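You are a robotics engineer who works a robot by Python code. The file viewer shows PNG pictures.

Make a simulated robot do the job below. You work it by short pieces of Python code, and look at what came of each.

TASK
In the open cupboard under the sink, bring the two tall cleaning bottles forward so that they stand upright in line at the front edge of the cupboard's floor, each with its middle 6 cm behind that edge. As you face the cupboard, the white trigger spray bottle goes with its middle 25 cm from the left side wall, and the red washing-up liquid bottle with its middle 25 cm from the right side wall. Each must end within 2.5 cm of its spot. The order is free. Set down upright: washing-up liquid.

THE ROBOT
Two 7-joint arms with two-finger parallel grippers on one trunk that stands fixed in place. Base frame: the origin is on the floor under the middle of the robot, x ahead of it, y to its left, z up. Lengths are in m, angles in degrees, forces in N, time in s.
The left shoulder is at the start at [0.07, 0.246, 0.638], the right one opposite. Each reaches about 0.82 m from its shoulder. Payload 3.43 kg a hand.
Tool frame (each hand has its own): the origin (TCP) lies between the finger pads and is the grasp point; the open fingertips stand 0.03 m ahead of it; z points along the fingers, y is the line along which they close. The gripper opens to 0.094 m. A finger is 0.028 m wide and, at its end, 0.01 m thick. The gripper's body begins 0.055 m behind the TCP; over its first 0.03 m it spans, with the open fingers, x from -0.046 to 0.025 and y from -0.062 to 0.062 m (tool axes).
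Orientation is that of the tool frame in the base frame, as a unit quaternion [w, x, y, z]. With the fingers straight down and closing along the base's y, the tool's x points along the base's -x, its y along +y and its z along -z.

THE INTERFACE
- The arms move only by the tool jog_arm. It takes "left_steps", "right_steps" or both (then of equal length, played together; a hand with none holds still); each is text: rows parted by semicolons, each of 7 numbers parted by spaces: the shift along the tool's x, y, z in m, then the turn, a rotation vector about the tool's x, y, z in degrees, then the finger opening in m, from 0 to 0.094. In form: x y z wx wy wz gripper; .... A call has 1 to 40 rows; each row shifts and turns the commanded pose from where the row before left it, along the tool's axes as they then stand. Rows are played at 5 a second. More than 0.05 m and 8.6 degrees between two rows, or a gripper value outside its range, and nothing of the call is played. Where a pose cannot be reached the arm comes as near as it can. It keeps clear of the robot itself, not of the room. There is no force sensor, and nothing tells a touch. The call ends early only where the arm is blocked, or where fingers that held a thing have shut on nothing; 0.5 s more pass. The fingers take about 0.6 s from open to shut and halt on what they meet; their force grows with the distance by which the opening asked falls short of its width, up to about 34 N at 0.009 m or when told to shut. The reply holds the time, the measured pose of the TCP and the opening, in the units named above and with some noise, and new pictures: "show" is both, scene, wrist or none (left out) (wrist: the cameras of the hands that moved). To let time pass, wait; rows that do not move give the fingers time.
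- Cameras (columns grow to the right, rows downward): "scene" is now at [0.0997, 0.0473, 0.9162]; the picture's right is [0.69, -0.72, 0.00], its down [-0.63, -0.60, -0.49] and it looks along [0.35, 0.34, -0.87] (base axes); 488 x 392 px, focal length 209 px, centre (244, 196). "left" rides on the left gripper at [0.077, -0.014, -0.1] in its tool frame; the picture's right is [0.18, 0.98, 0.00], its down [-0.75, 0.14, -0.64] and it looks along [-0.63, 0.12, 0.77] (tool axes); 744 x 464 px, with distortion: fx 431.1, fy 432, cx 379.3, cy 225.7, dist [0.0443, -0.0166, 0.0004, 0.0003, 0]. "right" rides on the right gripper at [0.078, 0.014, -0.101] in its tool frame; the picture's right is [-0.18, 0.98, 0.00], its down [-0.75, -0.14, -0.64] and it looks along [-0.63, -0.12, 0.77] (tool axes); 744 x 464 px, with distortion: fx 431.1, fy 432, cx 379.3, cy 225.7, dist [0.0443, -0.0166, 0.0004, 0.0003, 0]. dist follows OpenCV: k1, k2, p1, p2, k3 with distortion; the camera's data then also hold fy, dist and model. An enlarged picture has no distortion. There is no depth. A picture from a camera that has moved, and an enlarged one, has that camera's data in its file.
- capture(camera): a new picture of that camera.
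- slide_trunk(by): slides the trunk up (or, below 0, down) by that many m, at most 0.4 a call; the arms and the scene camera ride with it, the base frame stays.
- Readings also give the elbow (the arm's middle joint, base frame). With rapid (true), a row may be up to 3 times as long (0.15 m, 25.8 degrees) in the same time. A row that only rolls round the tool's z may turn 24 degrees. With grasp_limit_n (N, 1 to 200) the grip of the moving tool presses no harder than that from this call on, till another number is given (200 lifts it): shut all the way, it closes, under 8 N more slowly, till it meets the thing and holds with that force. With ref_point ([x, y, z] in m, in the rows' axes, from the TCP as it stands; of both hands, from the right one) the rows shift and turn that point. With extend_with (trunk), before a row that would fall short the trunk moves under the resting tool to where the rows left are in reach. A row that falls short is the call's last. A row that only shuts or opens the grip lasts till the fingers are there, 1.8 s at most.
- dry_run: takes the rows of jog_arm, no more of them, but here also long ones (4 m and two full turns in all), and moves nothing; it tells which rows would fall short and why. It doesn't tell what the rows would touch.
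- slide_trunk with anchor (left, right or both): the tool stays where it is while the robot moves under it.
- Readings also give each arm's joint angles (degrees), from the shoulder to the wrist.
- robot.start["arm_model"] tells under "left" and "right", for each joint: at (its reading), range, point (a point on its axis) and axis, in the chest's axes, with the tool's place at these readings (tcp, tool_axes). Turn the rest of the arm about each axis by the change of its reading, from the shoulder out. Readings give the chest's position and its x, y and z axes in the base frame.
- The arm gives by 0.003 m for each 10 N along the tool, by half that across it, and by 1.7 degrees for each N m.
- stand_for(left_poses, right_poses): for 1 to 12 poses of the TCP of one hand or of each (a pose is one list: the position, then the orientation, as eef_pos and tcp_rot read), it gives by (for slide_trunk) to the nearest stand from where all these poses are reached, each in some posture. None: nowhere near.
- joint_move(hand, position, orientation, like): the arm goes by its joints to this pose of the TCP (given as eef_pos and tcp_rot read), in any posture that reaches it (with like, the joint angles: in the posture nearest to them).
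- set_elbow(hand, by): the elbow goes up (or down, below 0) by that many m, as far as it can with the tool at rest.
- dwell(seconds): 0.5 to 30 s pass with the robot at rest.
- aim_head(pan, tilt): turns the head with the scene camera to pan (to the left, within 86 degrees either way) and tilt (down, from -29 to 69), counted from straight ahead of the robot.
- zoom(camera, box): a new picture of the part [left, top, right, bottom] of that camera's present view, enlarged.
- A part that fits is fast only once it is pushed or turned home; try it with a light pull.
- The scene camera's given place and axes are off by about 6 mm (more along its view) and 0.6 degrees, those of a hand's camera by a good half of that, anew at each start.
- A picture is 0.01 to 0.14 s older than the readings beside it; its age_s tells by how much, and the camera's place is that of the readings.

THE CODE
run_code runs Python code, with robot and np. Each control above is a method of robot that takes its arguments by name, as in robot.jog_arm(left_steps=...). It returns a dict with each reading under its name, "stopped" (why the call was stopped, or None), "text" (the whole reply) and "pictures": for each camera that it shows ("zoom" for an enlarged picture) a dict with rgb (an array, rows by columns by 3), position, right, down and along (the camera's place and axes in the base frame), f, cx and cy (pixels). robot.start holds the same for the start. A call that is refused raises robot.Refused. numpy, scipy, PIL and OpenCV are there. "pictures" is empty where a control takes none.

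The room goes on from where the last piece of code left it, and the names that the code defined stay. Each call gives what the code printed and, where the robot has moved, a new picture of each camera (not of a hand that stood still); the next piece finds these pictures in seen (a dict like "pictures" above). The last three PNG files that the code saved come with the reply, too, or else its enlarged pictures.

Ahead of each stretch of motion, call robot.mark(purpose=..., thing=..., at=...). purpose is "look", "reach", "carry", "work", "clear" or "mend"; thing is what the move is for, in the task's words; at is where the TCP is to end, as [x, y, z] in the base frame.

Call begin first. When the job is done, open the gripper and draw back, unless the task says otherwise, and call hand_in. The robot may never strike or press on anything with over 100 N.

Request:
begin()

```text
The code runs in /workdir/runs/start0.
time: 0.0
left_eef_pos: [0.3111, 0.4846, 0.4793]
left_tcp_rot: [0.001, -0.001, 1.0, 0.0]
left_grip_width: 0.0942
left_joint angles: [125.9, -20.0, -68.7, 125.5, -137.1, 77.9, 64.4]
left_elbow: [0.3049, 0.1736, 0.7954]
right_eef_pos: [0.4226, 0.0412, 0.4548]
right_tcp_rot: [0.0, -0.001, 1.0, 0.0]
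right_grip_width: 0.0941
right_joint angles: [109.9, 11.2, 71.8, 98.3, 82.3, 88.0, -124.4]
right_elbow: [0.3488, -0.277, 0.7273]
trunk travel left (down, up): [-0.218, 0.622]
chest position: [-0.0011, 0.0005, 0.6375]
chest axes: [[1.0, 0.0002, -0.0001], [-0.0002, 1.0, -0.0001], [0.0001, 0.0001, 1.0]]
head pan, tilt: [43.6, 60.9]
at 0 s; pictures: scene, right, left
```

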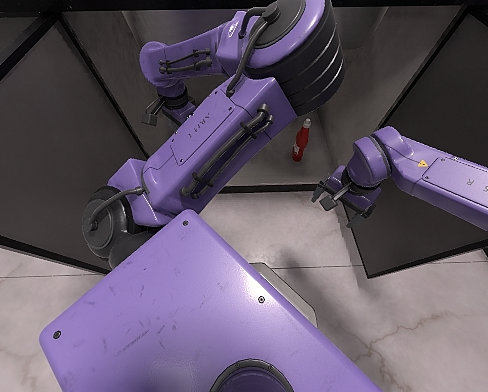

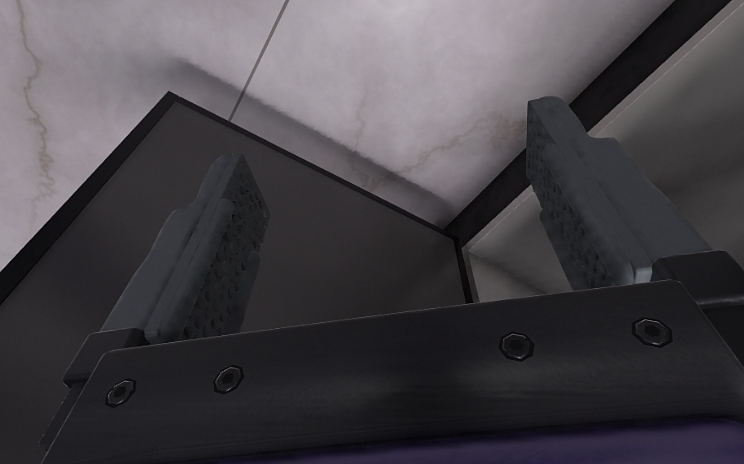

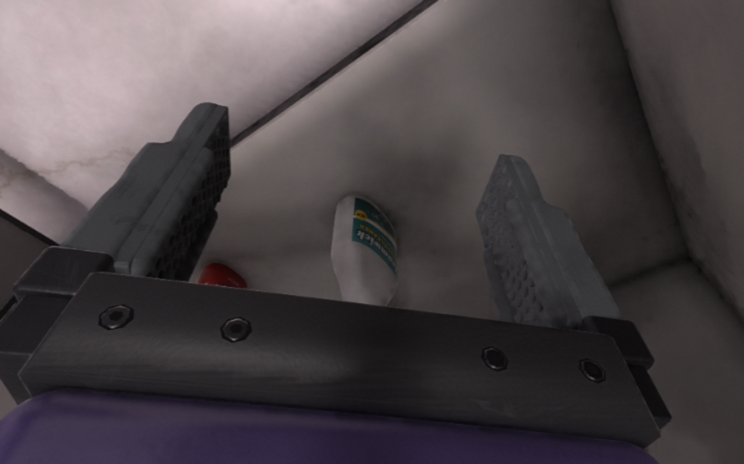

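```python
import json
s=robot.start
for k,v in s.items():
    if k not in('pictures','text'): print(k,':',v)
for k,p in s['pictures'].items():
    print(k,{a:b for a,b in p.items() if a!='rgb'})
from PIL import Image
z=robot.zoom(camera='scene',box=[200,0,488,230])
print(z['text'])
print({a:b for a,b in z['pictures']['zoom'].items() if a!='rgb'})
```

```text
stopped : None
time : 0.0
left_eef_pos : [0.3111, 0.4846, 0.4793]
left_tcp_rot : [0.001, -0.001, 1.0, 0.0]
left_grip_width : 0.0942
left_joint angles : [125.9, -20.0, -68.7, 125.5, -137.1, 77.9, 64.4]
left_elbow : [0.3049, 0.1736, 0.7954]
right_eef_pos : [0.4226, 0.0412, 0.4548]
right_tcp_rot : [0.0, -0.001, 1.0, 0.0]
right_grip_width : 0.0941
right_joint angles : [109.9, 11.2, 71.8, 98.3, 82.3, 88.0, -124.4]
right_elbow : [0.3488, -0.277, 0.7273]
trunk travel left (down, up) : [-0.218, 0.622]
chest position : [-0.0011, 0.0005, 0.6375]
chest axes : [[1.0, 0.0002, -0.0001], [-0.0002, 1.0, -0.0001], [0.0001, 0.0001, 1.0]]
head pan, tilt : [43.6, 60.9]
arm_model : {'left': {'at': [125.93, -19.99, -68.65, 125.46, -137.05, 77.86, 64.4], 'range': [[-66.0, 170.0], [-23.0, 147.0], [-147.0, 147.0], [2.0, 144.0], [-164.0, 164.0], [-164.0, 164.0], [-172.0, 172.0]], 'point': [[0.0699, 0.177, 0.0001], [0.0699, 0.2462, 0.0001], [0.136, 0.2165, 0.048], [0.3042, 0.1732, 0.1566], [0.3245, 0.2775, 0.1244], [0.3115, 0.4848, 0.0317], [0.3115, 0.4848, -0.0233]], 'axis': [[0.0, -1.0, -0.0001], [-0.587, -0.0001, 0.8096], [-0.7608, 0.3419, -0.5515], [-0.4459, 0.342, 0.8272], [0.0574, -0.9113, 0.4078], [-0.7809, -0.3743, 0.5001], [-0.0001, 0.0, 1.0]], 'slides': [False, False, False, False, False, False, False], 'tcp': [0.3115, 0.4848, -0.1583], 'tool_axes': [[-1.0, -0.0001, -0.0001], [-0.0001, 1.0, 0.0], [0.0001, 0.0, -1.0]]}, 'right': {'at':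 [109.95, 11.23, 71.83, 98.32, 82.26, 88.01, -124.43], 'range': [[-66.0, 170.0], [-23.0, 147.0], [-147.0, 147.0], [2.0, 144.0], [-164.0, 164.0], [-164.0, 164.0], [-172.0, 172.0]], 'point': [[0.0699, -0.1771, 0.0001], [0.0699, -0.2464, 0.0001], [0.15, -0.2633, 0.0291], [0.3452, -0.2751, 0.0902], [0.3889, -0.1751, 0.0695], [0.4216, 0.041, 0.0067], [0.4216, 0.041, -0.0483]], 'axis': [[0.0, -1.0, -0.0001], [0.3413, 0.0001, -0.94], [0.9219, -0.1948, 0.3347], [-0.2672, 0.3058, 0.9138], [0.1441, 0.9503, -0.2759], [-0.7143, 0.4894, -0.5003], [0.0003, 0.0002, -1.0]], 'slides': [False, False, False, False, False, False, False], 'tcp': [0.4217, 0.0411, -0.1833], 'tool_axes': [[-1.0, -0.0004, -0.0003], [-0.0004, 1.0, 0.0002], [0.0003, 0.0002, -1.0]]}}
scene {'position': array([0.0997, 0.0473, 0.9162]), 'right': array([ 0.6901, -0.7237,  0.    ]), 'down': array([-0.6323, -0.6029, -0.4864]), 'along': array([ 0.352 ,  0.3357, -0.8737]), 'f': 209.1, 'cx': 244.0, 'cy': 196.0, 'age_s': 0.044}
right {'position': array([0.345 , 0.0555, 0.5572]), 'right': array([ 1.830e-01,  9.831e-01, -5.000e-04]), 'down': array([ 0.7535, -0.14  ,  0.6423]), 'along': array([ 0.6314, -0.1179, -0.7664]), 'f': 431.1, 'cx': 379.3, 'cy': 225.7, 'fy': 432.0, 'dist': array([ 0.0443, -0.0166,  0.0004,  0.0003,  0.    ]), 'model': 'radial', 'age_s': 0.037}
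left {'position': array([0.2353, 0.4706, 0.5799]), 'right': array([-1.844e-01,  9.828e-01,  2.000e-04]), 'down': array([0.7549, 0.1415, 0.6403]), 'along': array([ 0.6293,  0.1182, -0.7681]), 'f': 431.1, 'cx': 379.3, 'cy': 225.7, 'fy': 432.0, 'dist': array([ 0.0443, -0.0166,  0.0004,  0.0003,  0.    ]), 'model': 'radial', 'age_s': 0.037}
1.69 times; it has an f, cx and cy of its own
{'position': array([0.0997, 0.0473, 0.9162]), 'right': array([ 0.6901, -0.7237,  0.    ]), 'down': array([-0.6323, -0.6029, -0.4864]), 'along': array([ 0.352 ,  0.3357, -0.8737]), 'f': 354.2, 'cx': 74.6, 'cy': 332.1, 'age_s': 0.044}
at 0 s; pictures: 002_zoom.png
```

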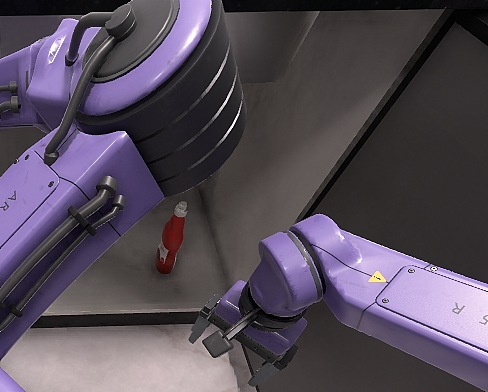

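```python
import cv2
from scipy.spatial.transform import Rotation as R
def ray(p,u,v):
    fx=p['f']; fy=p.get('fy',fx)
    if 'dist' in p and p['dist'] is not None:
        K=np.array([[fx,0,p['cx']],[0,fy,p['cy']],[0,0,1]],float)
        x,y=cv2.undistortPoints(np.array([[[u,v]]],float),K,np.array(p['dist'],float))[0,0]
    else:
        x=(u-p['cx'])/fx; y=(v-p['cy'])/fy
    d=np.array(p['along'])+x*np.array(p['right'])+y*np.array(p['down'])
    return np.array(p['position']),d/np.linalg.norm(d)
def hit(p,u,v,z):
    o,d=ray(p,u,v); return o+d*(z-o[2])/d[2]
def proj(p,X):
    X=np.array(X,float)-np.array(p['position'])
    c=np.array([X@p['right'],X@p['down'],X@p['along']])
    fx=p['f']; fy=p.get('fy',fx)
    K=np.array([[fx,0,p['cx']],[0,fy,p['cy']],[0,0,1]],float)
    d=np.array(p.get('dist',np.zeros(5)),float)
    return cv2.projectPoints(c.reshape(1,1,3),np.zeros(3),np.zeros(3),K,d)[0][0,0]
def tri(*obs):
    A=np.zeros((3,3));b=np.zeros(3);rs=[]
    for p,u,v in obs:
        o,d=ray(p,u,v);M=np.eye(3)-np.outer(d,d);A+=M;b+=M@o;rs.append((o,M))
    X=np.linalg.solve(A,b)
    return X,[np.linalg.norm(M@(X-o)) for o,M in rs]
def save(p,name,gamma=0.6,scale=2):
    a=(255*(p['rgb']/255.)**gamma).astype(np.uint8)
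    a=cv2.resize(a,None,fx=scale,fy=scale,interpolation=cv2.INTER_CUBIC)
    Image.fromarray(a).save(name)
def zm(cam,box,name,gamma=0.6,scale=2):
    p=robot.zoom(camera=cam,box=box)['pictures']['zoom']; save(p,name,gamma,scale); return p
np.set_printoptions(precision=4,suppress=True)
P0=s['pictures']
save(P0['scene'],'a.png',scale=3)
save(P0['left'],'b.png',scale=2)
save(P0['right'],'c.png',scale=2)
```

```text
at 0 s; pictures: a.png, b.png, c.png
```

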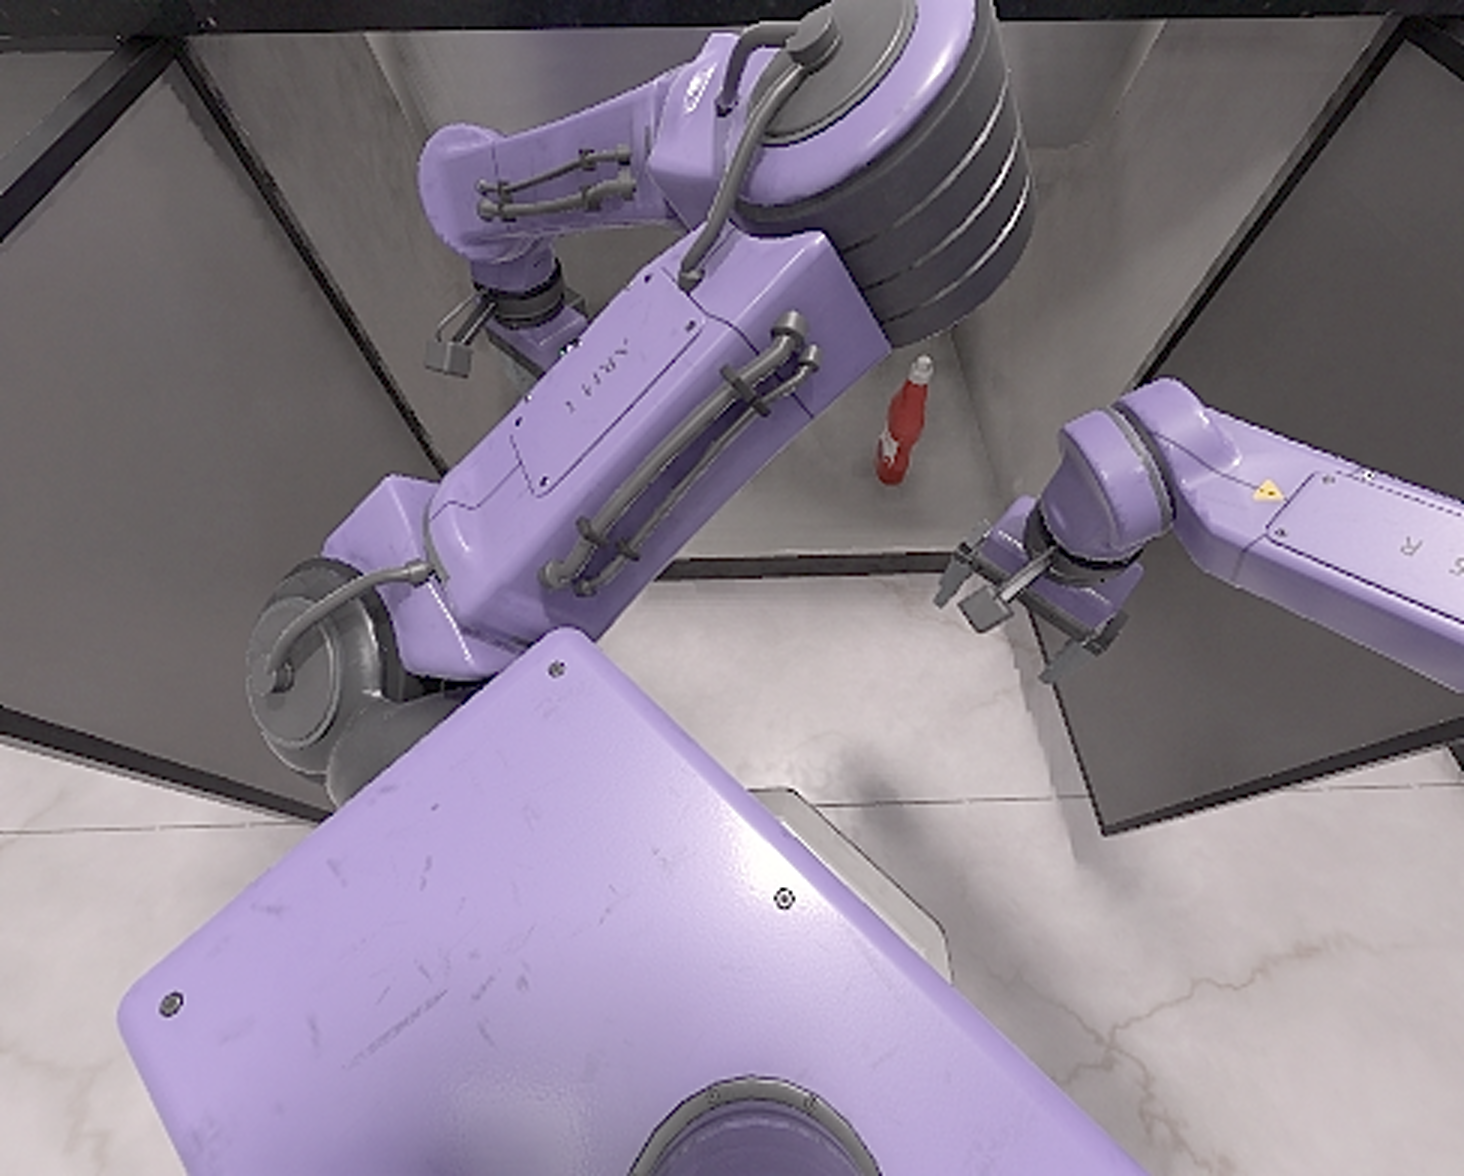

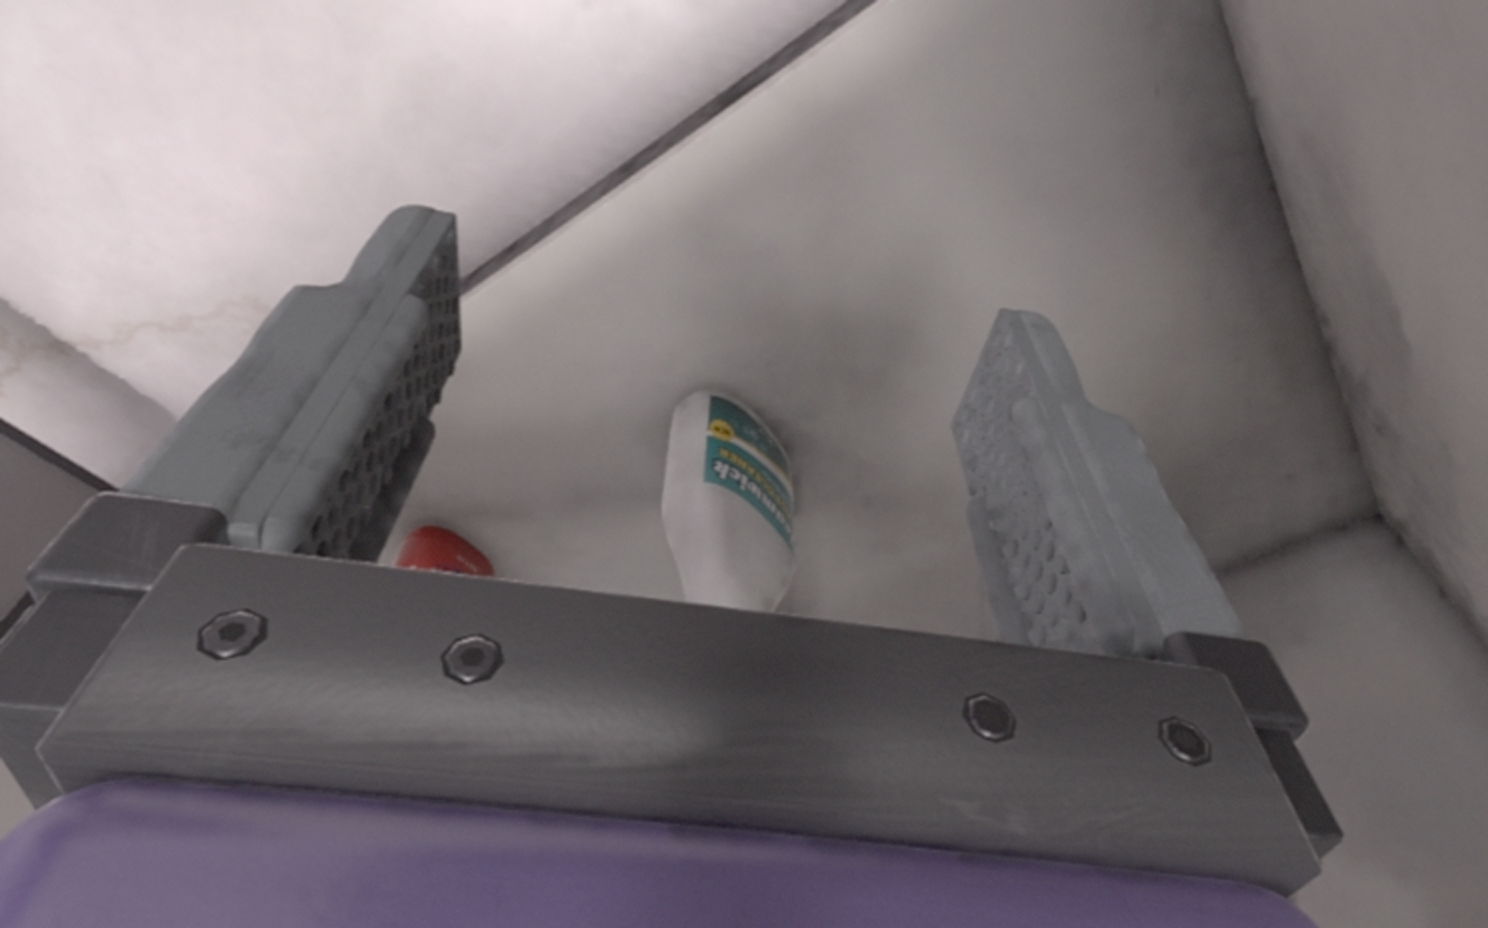

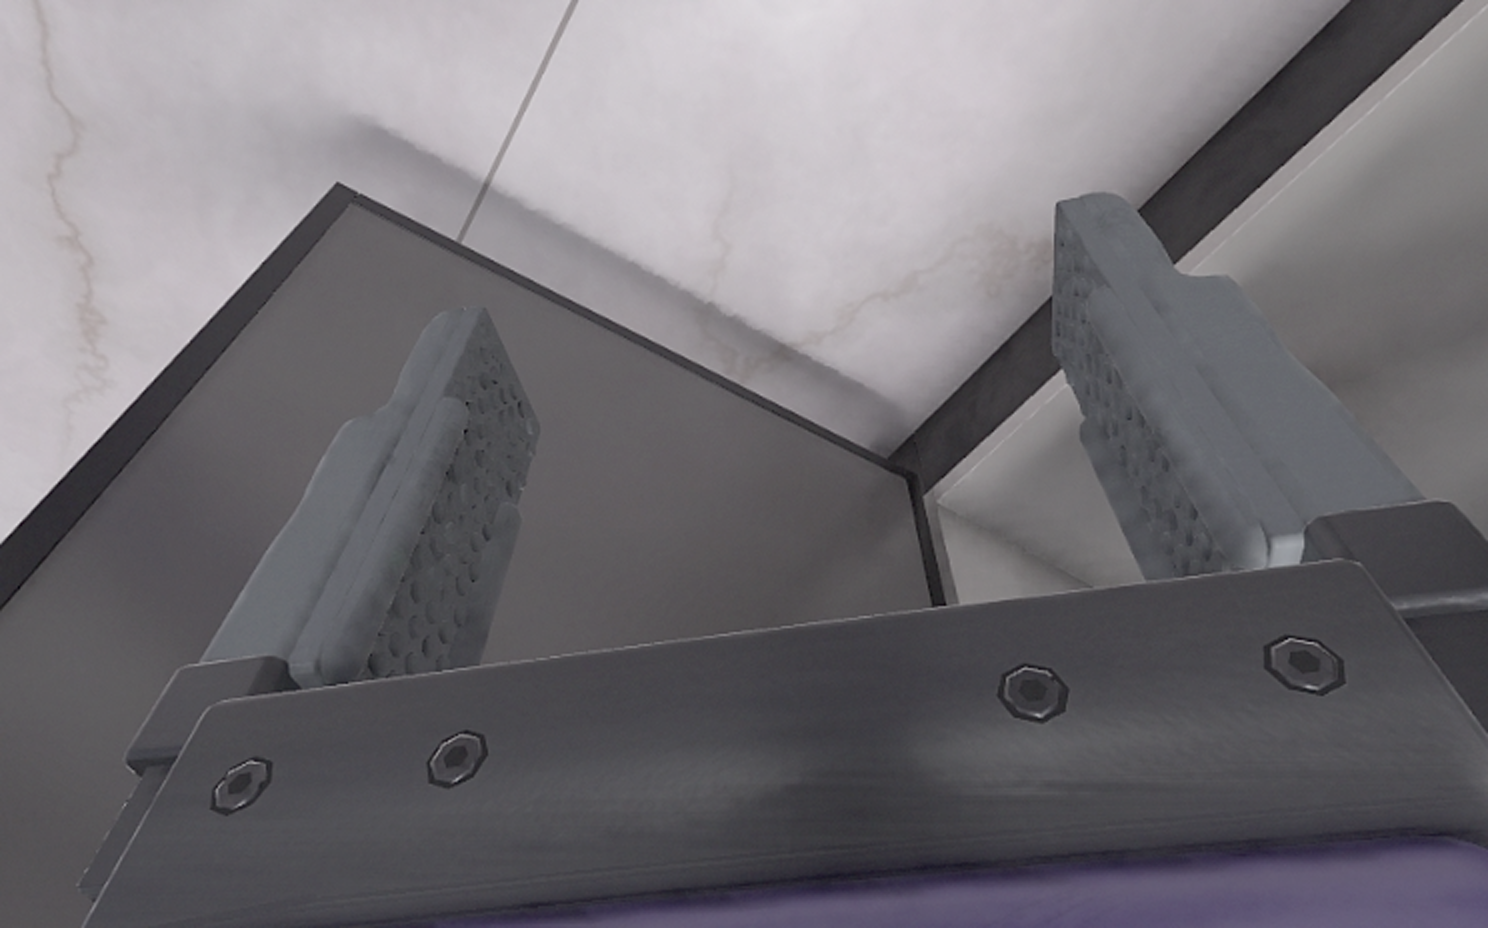

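```python
def plane(p,a,b):
    o,d1=ray(p,*a);_,d2=ray(p,*b);n=np.cross(d1,d2);n/=np.linalg.norm(n);return n,n@o
def px(u,v,sc): return ((u+.5)/sc-.5,(v+.5)/sc-.5)
S,Lc,Rc=P0['scene'],P0['left'],P0['right']
for z in (0.0,0.06,0.08,0.1,0.12,0.14):
    print('z',z)
    for nm,p,pts,sc in(('S',S,[(665,557),(960,549)],3),('L',Lc,[(464,297),(888,0)],2),('R',Rc,[(940,502),(1487,5)],2)):
        a,b=[hit(p,*px(*q,sc),z) for q in pts]
        d=(b-a)/np.linalg.norm(b-a); n=np.array([d[1],-d[0],0]); n*=np.sign(n[0])
        print(nm,a,b,np.degrees(np.arctan2(n[1],n[0])).round(2),(n@a).round(4))
Z1=zm('scene',[260,100,345,200],'a.png')
Z2=zm('right',[400,190,560,310],'b.png')
Z3=zm('left',[160,160,430,330],'c.png')
```

```text
z 0.0
S [0.4337 0.5275 0.    ] [0.7978 0.1694 0.    ] 45.47 0.6802
L [0.6017 0.3119 0.    ] [0.3468 0.5709 0.    ] 44.53 0.6476
R [0.8899 0.1165 0.    ] [0.5504 0.4441 0.    ] 46.02 0.7018
z 0.06
S [0.4118 0.496  0.06  ] [0.752  0.1614 0.06  ] 45.47 0.6424
L [0.5638 0.3283 0.06  ] [0.3353 0.5606 0.06  ] 44.53 0.6321
R [0.8312 0.1099 0.06  ] [0.5283 0.4023 0.06  ] 46.02 0.6563
z 0.08
S [0.4045 0.4856 0.08  ] [0.7368 0.1587 0.08  ] 45.47 0.6298
L [0.5511 0.3338 0.08  ] [0.3315 0.5571 0.08  ] 44.53 0.627
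R [0.8117 0.1077 0.08  ] [0.5209 0.3883 0.08  ] 46.02 0.6411
z 0.1
S [0.3972 0.4751 0.1   ] [0.7216 0.156  0.1   ] 45.47 0.6172
L [0.5385 0.3392 0.1   ] [0.3276 0.5536 0.1   ] 44.53 0.6218
R [0.7921 0.1055 0.1   ] [0.5135 0.3744 0.1   ] 46.02 0.626
z 0.12
S [0.3899 0.4646 0.12  ] [0.7063 0.1534 0.12  ] 45.47 0.6047
L [0.5259 0.3447 0.12  ] [0.3238 0.5502 0.12  ] 44.53 0.6166
R [0.7726 0.1033 0.12  ] [0.5062 0.3604 0.12  ] 46.02 0.6108
z 0.14
S [0.3827 0.4541 0.14  ] [0.6911 0.1507 0.14  ] 45.47 0.5921
L [0.5132 0.3502 0.14  ] [0.3199 0.5467 0.14  ] 44.53 0.6115
R [0.753  0.1011 0.14  ] [0.4988 0.3465 0.14  ] 46.02 0.5957
at 0 s; pictures: a.png, b.png, c.png
```

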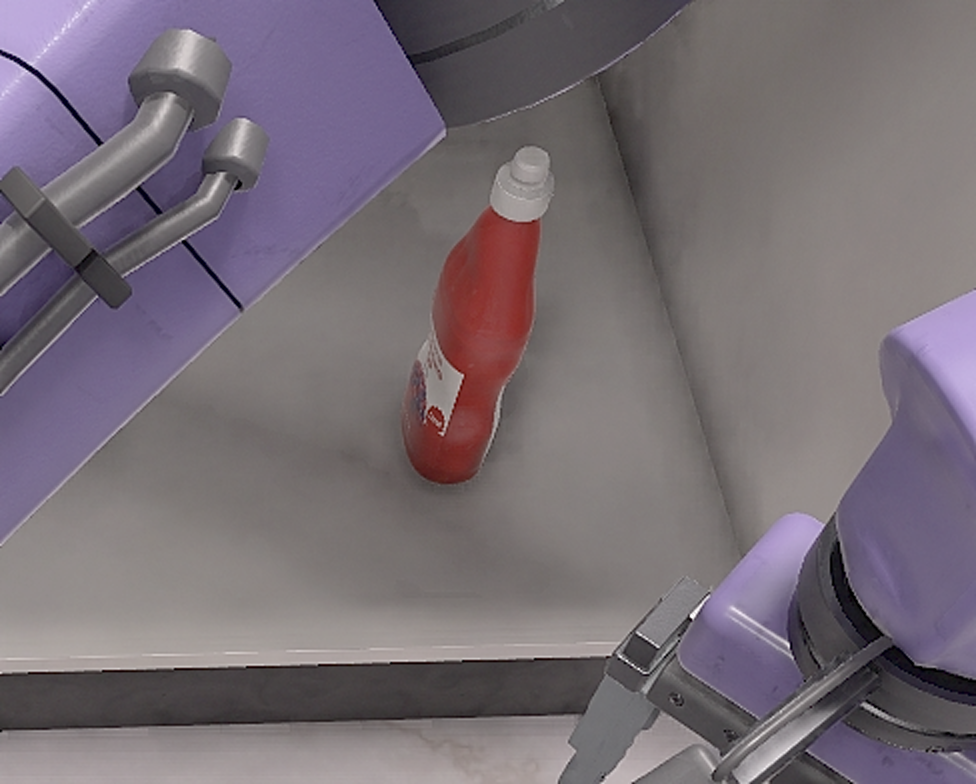

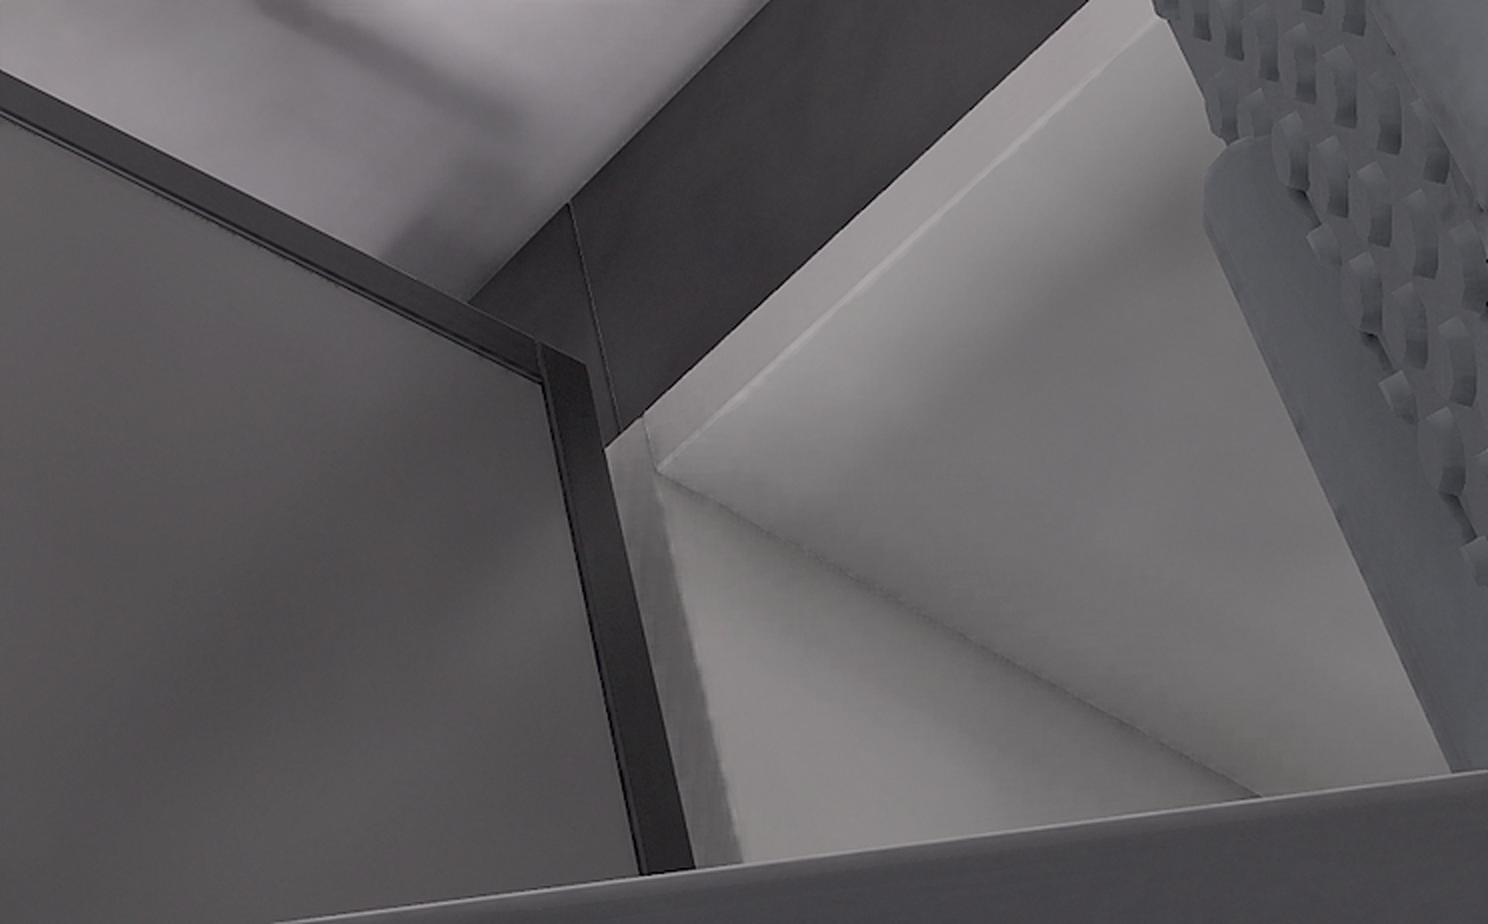

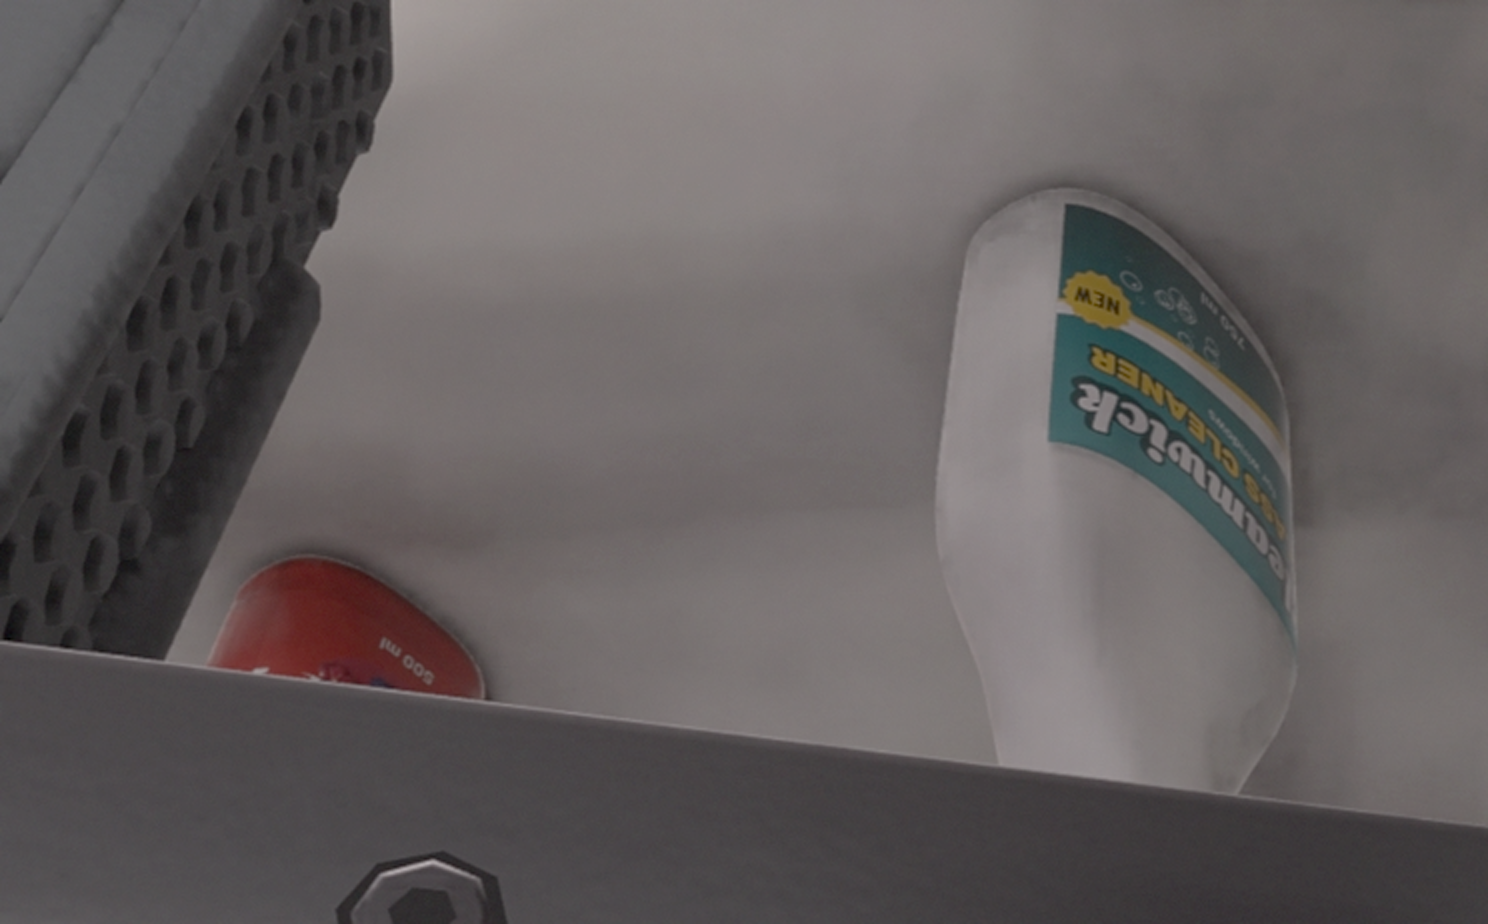

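```python
th=np.radians(45.3)
U=np.array([np.cos(th),np.sin(th),0]);W=np.array([-np.sin(th),np.cos(th),0]);ZZ=np.array([0,0,1.])
def cf(X): X=np.array(X); return np.array([X@U,X@W,X[2]])
def bf(c): return c[0]*U+c[1]*W+c[2]*ZZ
for z in(0.10,0.11,0.12):
    print('z',z)
    print(' edge S',cf(hit(Z1,*px(5,659,2),z)),cf(hit(Z1,*px(610,642,2),z)))
    print(' edge R',cf(hit(Z2,*px(659,470,2),z)),cf(hit(Z2,*px(1152,20,2),z)))
    print(' rwall R',cf(hit(Z2,*px(1260,797,2),z)))
    print(' rwall S',cf(hit(Z1,*px(598,80,2),z)),cf(hit(Z1,*px(741,553,2),z)))
    print(' lwall/back L',[cf(hit(Lc,*px(*q,2),z)) for q in[(1218,0),(1290,240),(1381,516),(1222,573)]])
    print(' red S',cf(hit(Z1,*px(443,484,2),z)))
    print(' red L',[cf(hit(Z3,*px(*q,2),z)) for q in[(240,592),(305,556),(400,590),(480,675)]])
    print(' white L',[cf(hit(Z3,*px(*q,2),z)) for q in[(972,238),(1060,187),(1180,240),(1285,390)]])
def hitu(p,u,v,uu):
    o,d=ray(p,u,v);return o+d*(uu-o@U)/(d@U)
print('left front edge', [cf(hitu(S,*px(*q,3),0.617)) for q in[(187,40),(447,465)]])
print('right front edge', [cf(hitu(S,*px(*q,3),0.617)) for q in[(1385,18),(1125,385)]])
print('counter edge', [cf(hitu(S,*px(*q,3),0.58)) for q in[(400,31),(1200,17)]])
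print('r door bottom',[cf(hit(Rc,*px(*q,2),0.10)) for q in[(340,182),(915,473)]],cf(hit(S,*px(1105,835,3),0.10)))
```

```text
z 0.1
 edge S [ 0.6218 -0.0379  0.1   ] [ 0.6233 -0.3964  0.1   ]
 edge R [ 0.6309 -0.4903  0.1   ] [ 0.6298 -0.3654  0.1   ]
 rwall R [ 0.7955 -0.4903  0.1   ]
 rwall S [ 1.1148 -0.4868  0.1   ] [ 0.6853 -0.4895  0.1   ]
 lwall/back L [array([0.7185, 0.2905, 0.1   ]), array([0.8739, 0.2884, 0.1   ]), array([1.1487, 0.2877, 0.1   ]), array([1.1468, 0.1719, 0.1   ])]
 red S [ 0.7436 -0.3154  0.1   ]
 red L [array([ 0.7438, -0.3422,  0.1   ]), array([ 0.7445, -0.3155,  0.1   ]), array([ 0.7695, -0.3035,  0.1   ]), array([ 0.8083, -0.3108,  0.1   ])]
 white L [array([ 0.7636, -0.0887,  0.1   ]), array([ 0.7635, -0.0607,  0.1   ]), array([ 0.7942, -0.0455,  0.1   ]), array([ 0.8515, -0.0512,  0.1   ])]
z 0.11
 edge S [ 0.6154 -0.0379  0.11  ] [ 0.6169 -0.392   0.11  ]
 edge R [ 0.6233 -0.4841  0.11  ] [ 0.6222 -0.3619  0.11  ]
 rwall R [ 0.7842 -0.4841  0.11  ]
 rwall S [ 1.1024 -0.4813  0.11  ] [ 0.6782 -0.4839  0.11  ]
 lwall/back L [array([0.714 , 0.2879, 0.11  ]), array([0.8661, 0.2858, 0.11  ]), array([1.1352, 0.2851, 0.11  ]), array([1.1333, 0.1717, 0.11  ])]
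 red S [ 0.7357 -0.312   0.11  ]
 red L [array([ 0.7387, -0.3316,  0.11  ]), array([ 0.7394, -0.3055,  0.11  ]), array([ 0.7639, -0.2937,  0.11  ]), array([ 0.8019, -0.3009,  0.11  ])]
 white L [array([ 0.7581, -0.0834,  0.11  ]), array([ 0.7581, -0.056 ,  0.11  ]), array([ 0.7881, -0.0411,  0.11  ]), array([ 0.8442, -0.0467,  0.11  ])]
z 0.12
 edge S [ 0.6091 -0.0379  0.12  ] [ 0.6106 -0.3876  0.12  ]
 edge R [ 0.6157 -0.4779  0.12  ] [ 0.6146 -0.3585  0.12  ]
 rwall R [ 0.773  -0.4779  0.12  ]
 rwall S [ 1.09   -0.4758  0.12  ] [ 0.6711 -0.4784  0.12  ]
 lwall/back L [array([0.7094, 0.2853, 0.12  ]), array([0.8583, 0.2832, 0.12  ]), array([1.1217, 0.2825, 0.12  ]), array([1.1199, 0.1715, 0.12  ])]
 red S [ 0.7279 -0.3086  0.12  ]
 red L [array([ 0.7336, -0.3211,  0.12  ]), array([ 0.7343, -0.2955,  0.12  ]), array([ 0.7583, -0.284 ,  0.12  ]), array([ 0.7955, -0.291 ,  0.12  ])]
 white L [array([ 0.7526, -0.0782,  0.12  ]), array([ 0.7526, -0.0513,  0.12  ]), array([ 0.782 , -0.0368,  0.12  ]), array([ 0.8369, -0.0422,  0.12  ])]
left front edge [array([0.617 , 0.2978, 0.736 ]), array([0.617 , 0.2959, 0.3224])]
right front edge [array([ 0.617 , -0.4791,  0.7394]), array([ 0.617 , -0.4791,  0.4279])]
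counter edge [array([0.58  , 0.1464, 0.7519]), array([ 0.58  , -0.3327,  0.7537])]
r door bottom [array([ 0.2015, -0.4933,  0.1   ]), array([ 0.5989, -0.4777,  0.1   ])] [ 0.2008 -0.4953  0.1   ]
at 0 s; pictures: none, as the robot has not moved
```

```python
ZF=0.118
print('l door bottom',[cf(hit(S,*px(*q,3),0.10)) for q in[(325,820)]])
def hitw(p,u,v,ww):
    o,d=ray(p,u,v);return o+d*(ww-o@W)/(d@W)
print('l door free edge',[cf(hitw(S,*px(*q,3),0.30)) for q in[(325,810),(0,707)]])
print('l door top edge',[cf(hit(S,*px(*q,3),0.74)) for q in[(172,55),(0,240)]])
AM=s['arm_model']
def fk(q,hand='left',chest=np.array([0,0,0.6375])):
    m=AM[hand];Rm=np.eye(3);t=np.zeros(3);pts=[];axs=[]
    for i in range(7):
        p=np.array(m['point'][i]);a=np.array(m['axis'][i]);a=a/np.linalg.norm(a)
        pts.append(Rm@p+t+chest);axs.append(Rm@a)
        Ri=R.from_rotvec(a*np.radians(q[i]-m['at'][i])).as_matrix()
        t=t+Rm@(p-Ri@p);Rm=Rm@Ri
    return Rm@np.array(m['tcp'])+t+chest,Rm@np.array(m['tool_axes']).T,np.array(pts),np.array(axs)
p,Rt,pts,axs=fk([0,0,0,0,0,0,0]);print(p,Rt,pts,axs,sep='\n')
Z4=zm('scene',[60,0,260,160],'a.png')
Z5=zm('scene',[300,0,488,150],'b.png')
```

```text
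l door bottom [array([0.246 , 0.4627, 0.1   ])]
l door free edge [array([0.2071, 0.3   , 0.3692]), array([0.2074, 0.3   , 0.635 ])]
l door top edge [array([0.5851, 0.2914, 0.74  ]), array([0.3976, 0.2954, 0.74  ])]
[ 0.0698  0.2462 -0.1764]
[[-1.      0.0001  0.0003]
 [ 0.0001  1.     -0.    ]
 [-0.0003 -0.     -1.    ]]
[[ 0.0699  0.177   0.6376]
 [ 0.0699  0.2462  0.6376]
 [ 0.0699  0.2462  0.5507]
 [ 0.0402  0.2462  0.3481]
 [ 0.0699  0.2462  0.2411]
 [ 0.0698  0.2463  0.0136]
 [ 0.0698  0.2463 -0.0414]]
[[ 0.     -1.     -0.0001]
 [ 1.     -0.      0.0002]
 [-0.0002 -0.0001  1.    ]
 [ 0.      1.      0.0001]
 [-0.0001  0.      1.    ]
 [-0.0001 -0.8659  0.5002]
 [-0.0003  0.      1.    ]]
at 0 s; pictures: a.png, b.png
```

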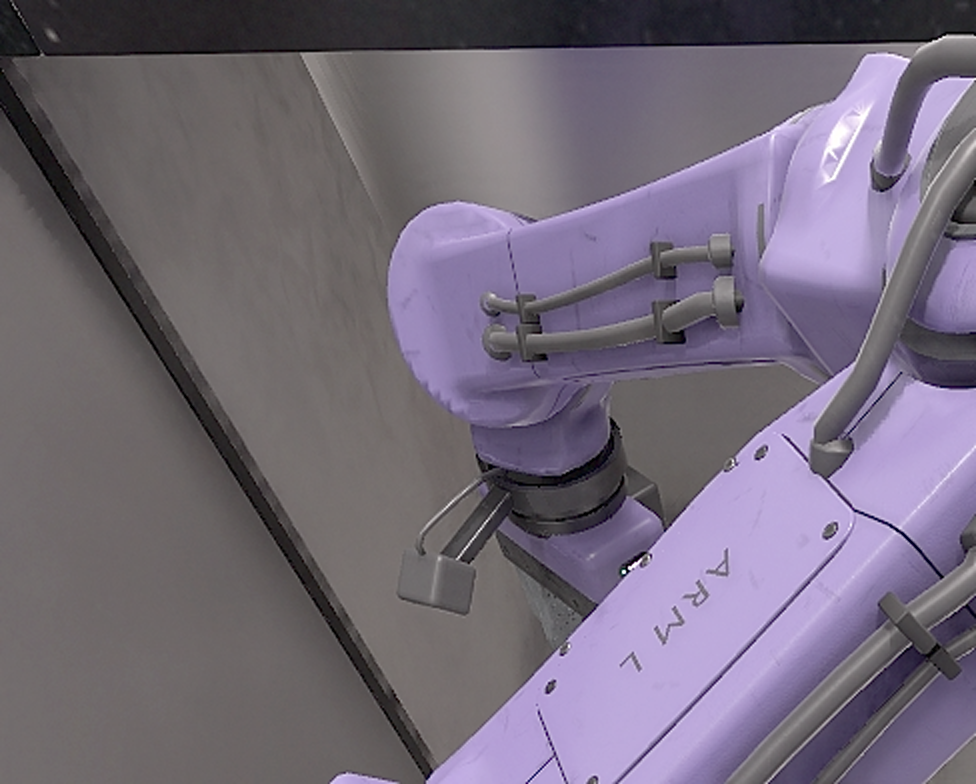

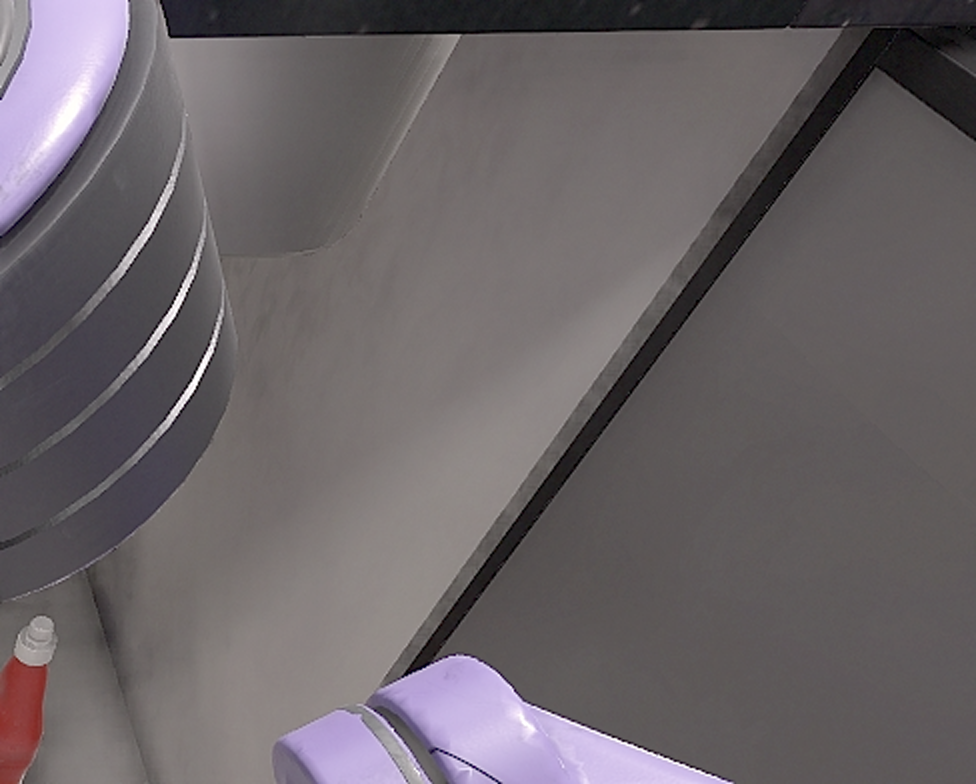

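```python
for uu in(0.65,0.7,0.75): print('sink',cf(hitu(Z5,*px(300,255,2),uu)),cf(hitu(Z5,*px(460,36,2),uu)),cf(hitu(Z4,*px(302,55,2),uu)))
print('red top',[cf(hitu(Z1,*px(531,158,2),uu)) for uu in(0.76,0.77,0.78)])
from scipy.optimize import least_squares
def ori(yaw,pitch,camup=True):
    y,p=np.radians([yaw,pitch]);h=np.cos(y)*U+np.sin(y)*W
    z=np.cos(p)*h-np.sin(p)*ZZ;x=np.sin(p)*h+np.cos(p)*ZZ
    if not camup:x=-x
    return np.column_stack([x,np.cross(z,x),z])
def quat(M): q=R.from_matrix(M).as_quat();return [float(q[3]),*map(float,q[:3])]
def mat(q): return R.from_quat([*q[1:],q[0]]).as_matrix()
rng=np.array(AM['left']['range'])
def ik(P,M,q0,cz=0.6375,reg=1e-4):
    def f(q):
        p,Rt,_,_=fk(q,chest=np.array([0,0,cz]))
        return np.r_[p-P,0.3*R.from_matrix(Rt@M.T).as_rotvec(),reg*np.radians(q-q0)]
    r=least_squares(f,np.clip(q0,rng[:,0]+.01,rng[:,1]-.01),bounds=(rng[:,0],rng[:,1]),max_nfev=60)
    return r.x,np.linalg.norm(r.fun[:6])
def track(q,poses,n=10,verbose=True):
    q=np.array(q,float)
    for (P0_,M0,c0),(P1,M1,c1) in zip(poses[:-1],poses[1:]):
        rv=R.from_matrix(M1@M0.T).as_rotvec();we=0
        for t in np.linspace(0,1,n+1)[1:]:
            P=P0_+(P1-P0_)*t;M=R.from_rotvec(rv*t).as_matrix()@M0;cz=c0+(c1-c0)*t
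            for it in range(12):
                p,Rt,pts,axs=fk(q,chest=np.array([0,0,cz]))
                e=np.r_[P-p,0.3*R.from_matrix(M@Rt.T).as_rotvec()]
                if np.linalg.norm(e)<2e-4:break
                J=np.vstack([np.cross(axs,p-pts).T,0.3*axs.T])
                dq=J.T@np.linalg.solve(J@J.T+1e-5*np.eye(6),e)
                lim=((q+np.degrees(dq)<rng[:,0]+2)|(q+np.degrees(dq)>rng[:,1]-2))
                if lim.any():
                    J[:,lim]=0;dq=J.T@np.linalg.solve(J@J.T+1e-4*np.eye(6),e)
                q=np.clip(q+np.degrees(dq),rng[:,0]+2,rng[:,1]-2)
            we=max(we,np.linalg.norm(e))
        if verbose:print(' ',cf(P1).round(3),q.round(0),'elb',cf(pts[3]).round(2),'wr',cf(pts[5]).round(2),'err',round(we,4))
    return q
q0=np.array(s['left_joint angles']);Pst=np.array(s['left_eef_pos']);Mst=mat(s['left_tcp_rot'])
for cu in(True,False):
  for cz in(0.6375,0.50):
    for pt in (20,):
        print('camup',cu,'cz',cz,'pitch',pt)
        M=ori(0,pt,cu);Mr=ori(-5,pt,cu)
        track(q0,[(Pst,Mst,0.6375),(Pst+[0,0,cz-0.6375],Mst,cz),(bf([0.64,-0.07,0.29]),M,cz),(bf([0.79,-0.07,0.23]),M,cz),(bf([0.67,0.034,0.23]),M,cz),(bf([0.56,0.034,0.26]),M,cz),(bf([0.62,-0.3,0.27]),Mr,cz),(bf([0.77,-0.315,0.22]),Mr,cz),(bf([0.676,-0.229,0.22]),Mr,cz)])
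```

```text
sink [ 0.65   -0.3275  0.6484] [ 0.65   -0.3541  0.7277] [0.65   0.1971 0.7261]
sink [ 0.7    -0.3541  0.6239] [ 0.7    -0.3831  0.7105] [0.7    0.2186 0.7087]
sink [ 0.75   -0.3806  0.5994] [ 0.75   -0.4121  0.6932] [0.75   0.2401 0.6913]
red top [array([ 0.76  , -0.3093,  0.3404]), array([ 0.77  , -0.3134,  0.3316]), array([ 0.78  , -0.3176,  0.3228])]
camup True cz 0.6375 pitch 20
  [0.563 0.12  0.479] [ 126.  -20.  -69.  126. -137.   78.   64.] elb [ 0.34 -0.09  0.79] wr [0.56 0.12 0.67] err 0.0
  [ 0.64 -0.07  0.29] [ 102.  -19.  -18.  108. -112.  -65.   36.] elb [ 0.36 -0.13  0.67] wr [ 0.46 -0.07  0.35] err 0.5453
  [ 0.79 -0.07  0.23] [  84.   -1.  -26.   68. -119.  -48.   19.] elb [ 0.43 -0.07  0.58] wr [ 0.61 -0.07  0.29] err 0.0
  [0.67  0.034 0.23 ] [  87.   -5.  -24.  101. -123.  -74.   50.] elb [ 0.42 -0.09  0.6 ] wr [0.49 0.03 0.29] err 0.0
  [0.56  0.034 0.26 ] [  92.  -15.  -16.  121. -109.  -89.   60.] elb [ 0.37 -0.13  0.62] wr [0.38 0.03 0.32] err 0.0
  [ 0.62 -0.3   0.27] [ 93. -18.  -0.  67. -92. -67.  -7.] elb [ 0.36 -0.13  0.62] wr [ 0.44 -0.28  0.33] err 0.0
  [ 0.77  -0.315  0.22 ] [ 68.  -3.  -1.  18. -95. -46. -38.] elb [ 0.39 -0.07  0.5 ] wr [ 0.58 -0.27  0.31] err 0.034
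  [ 0.676 -0.229  0.22 ] [  85.  -10.   -7.   65. -104.  -62.    1.] elb [ 0.39 -0.11  0.59] wr [ 0.5  -0.21  0.28] err 0.024
camup True cz 0.5 pitch 20
  [0.563 0.12  0.342] [ 126.  -20.  -69.  126. -137.   78.   64.] elb [ 0.34 -0.09  0.66] wr [0.56 0.12 0.53] err 0.0
  [ 0.64 -0.07  0.29] [ 130.  -21.  -14.  126. -120.  -56.   29.] elb [ 0.32 -0.11  0.66] wr [ 0.46 -0.07  0.36] err 0.1569
  [ 0.79 -0.07  0.23] [ 109.   -3.  -26.   91. -129.  -45.   20.] elb [ 0.42 -0.08  0.57] wr [ 0.61 -0.07  0.29] err 0.0
  [0.67  0.034 0.23 ] [ 116.   -3.  -24.  124. -134.  -74.   45.] elb [ 0.41 -0.07  0.6 ] wr [0.49 0.03 0.29] err 0.0
  [0.56  0.034 0.26 ] [ 121.  -11.  -13.  140. -117.  -86.   51.] elb [ 0.37 -0.1   0.62] wr [0.39 0.03 0.31] err 0.0172
  [ 0.62 -0.3   0.27] [119. -17.   6.  88. -90. -63. -12.] elb [ 0.34 -0.12  0.61] wr [ 0.44 -0.28  0.33] err 0.0
  [ 0.77  -0.315  0.22 ] [ 93.  -4.   0.  44. -94. -50. -37.] elb [ 0.42 -0.1   0.48] wr [ 0.59 -0.3   0.28] err 0.0
  [ 0.676 -0.229  0.22 ] [ 112.  -11.   -3.   90. -105.  -60.    0.] elb [ 0.38 -0.11  0.58] wr [ 0.5  -0.21  0.28] err 0.0
camup False cz 0.6375 pitch 20
  [0.563 0.12  0.479] [ 126.  -20.  -69.  126. -137.   78.   64.] elb [ 0.34 -0.09  0.79] wr [0.56 0.12 0.67] err 0.0
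  [ 0.64 -0.07  0.29] [102. -19. -18. 108.  33.  65.   1.] elb [ 0.36 -0.13  0.67] wr [ 0.46 -0.07  0.36] err 0.0002
  [ 0.79 -0.07  0.23] [ 84.   1. -24.  68.  35.  49.  -7.] elb [ 0.44 -0.07  0.58] wr [ 0.61 -0.07  0.29] err 0.0
  [0.67  0.034 0.23 ] [ 86.  -8. -27. 101.  18.  72.  12.] elb [ 0.41 -0.1   0.59] wr [0.49 0.03 0.29] err 0.0
  [0.56  0.034 0.26 ] [ 91. -20. -18. 121.  23.  85.  13.] elb [ 0.35 -0.14  0.61] wr [0.38 0.03 0.32] err 0.0
  [ 0.62 -0.3   0.27] [ 93. -20.  -4.  67.  55.  64. -42.] elb [ 0.35 -0.14  0.62] wr [ 0.44 -0.28  0.33] err 0.0
  [ 0.77  -0.315  0.22 ] [ 68.  -4.  -9.  19.  68.  45. -61.] elb [ 0.39 -0.07  0.5 ] wr [ 0.58 -0.27  0.31] err 0.0344
  [ 0.676 -0.229  0.22 ] [ 84. -18. -19.  65.  55.  55. -26.] elb [ 0.36 -0.13  0.58] wr [ 0.5  -0.21  0.28] err 0.0244
camup False cz 0.5 pitch 20
  [0.563 0.12  0.342] [ 126.  -20.  -69.  126. -137.   78.   64.] elb [ 0.34 -0.09  0.66] wr [0.56 0.12 0.53] err 0.0
  [ 0.64 -0.07  0.29] [131. -19. -14. 126.  30.  57.  -3.] elb [ 0.32 -0.1   0.66] wr [ 0.46 -0.07  0.36] err 0.0001
  [ 0.79 -0.07  0.23] [110.  -2. -24.  91.  26.  47.  -6.] elb [ 0.42 -0.07  0.57] wr [ 0.61 -0.07  0.29] err 0.0
  [0.67  0.034 0.23 ] [115.  -7. -26. 124.   6.  71.   8.] elb [ 0.4  -0.09  0.6 ] wr [0.49 0.03 0.29] err 0.0
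  [0.56  0.034 0.26 ] [120. -17. -15. 140.  16.  82.   7.] elb [ 0.35 -0.11  0.61] wr [0.39 0.03 0.31] err 0.0172
  [ 0.62 -0.3   0.27] [120. -21.   2.  88.  60.  60. -44.] elb [ 0.33 -0.13  0.61] wr [ 0.44 -0.28  0.33] err 0.0
  [ 0.77  -0.315  0.22 ] [ 93.  -5.  -4.  44.  64.  48. -62.] elb [ 0.41 -0.1   0.48] wr [ 0.59 -0.3   0.28] err 0.0
  [ 0.676 -0.229  0.22 ] [112. -15.  -6.  90.  46.  56. -29.] elb [ 0.36 -0.12  0.58] wr [ 0.5  -0.21  0.28] err 0.0
at 0 s; pictures: none, as the robot has not moved
```

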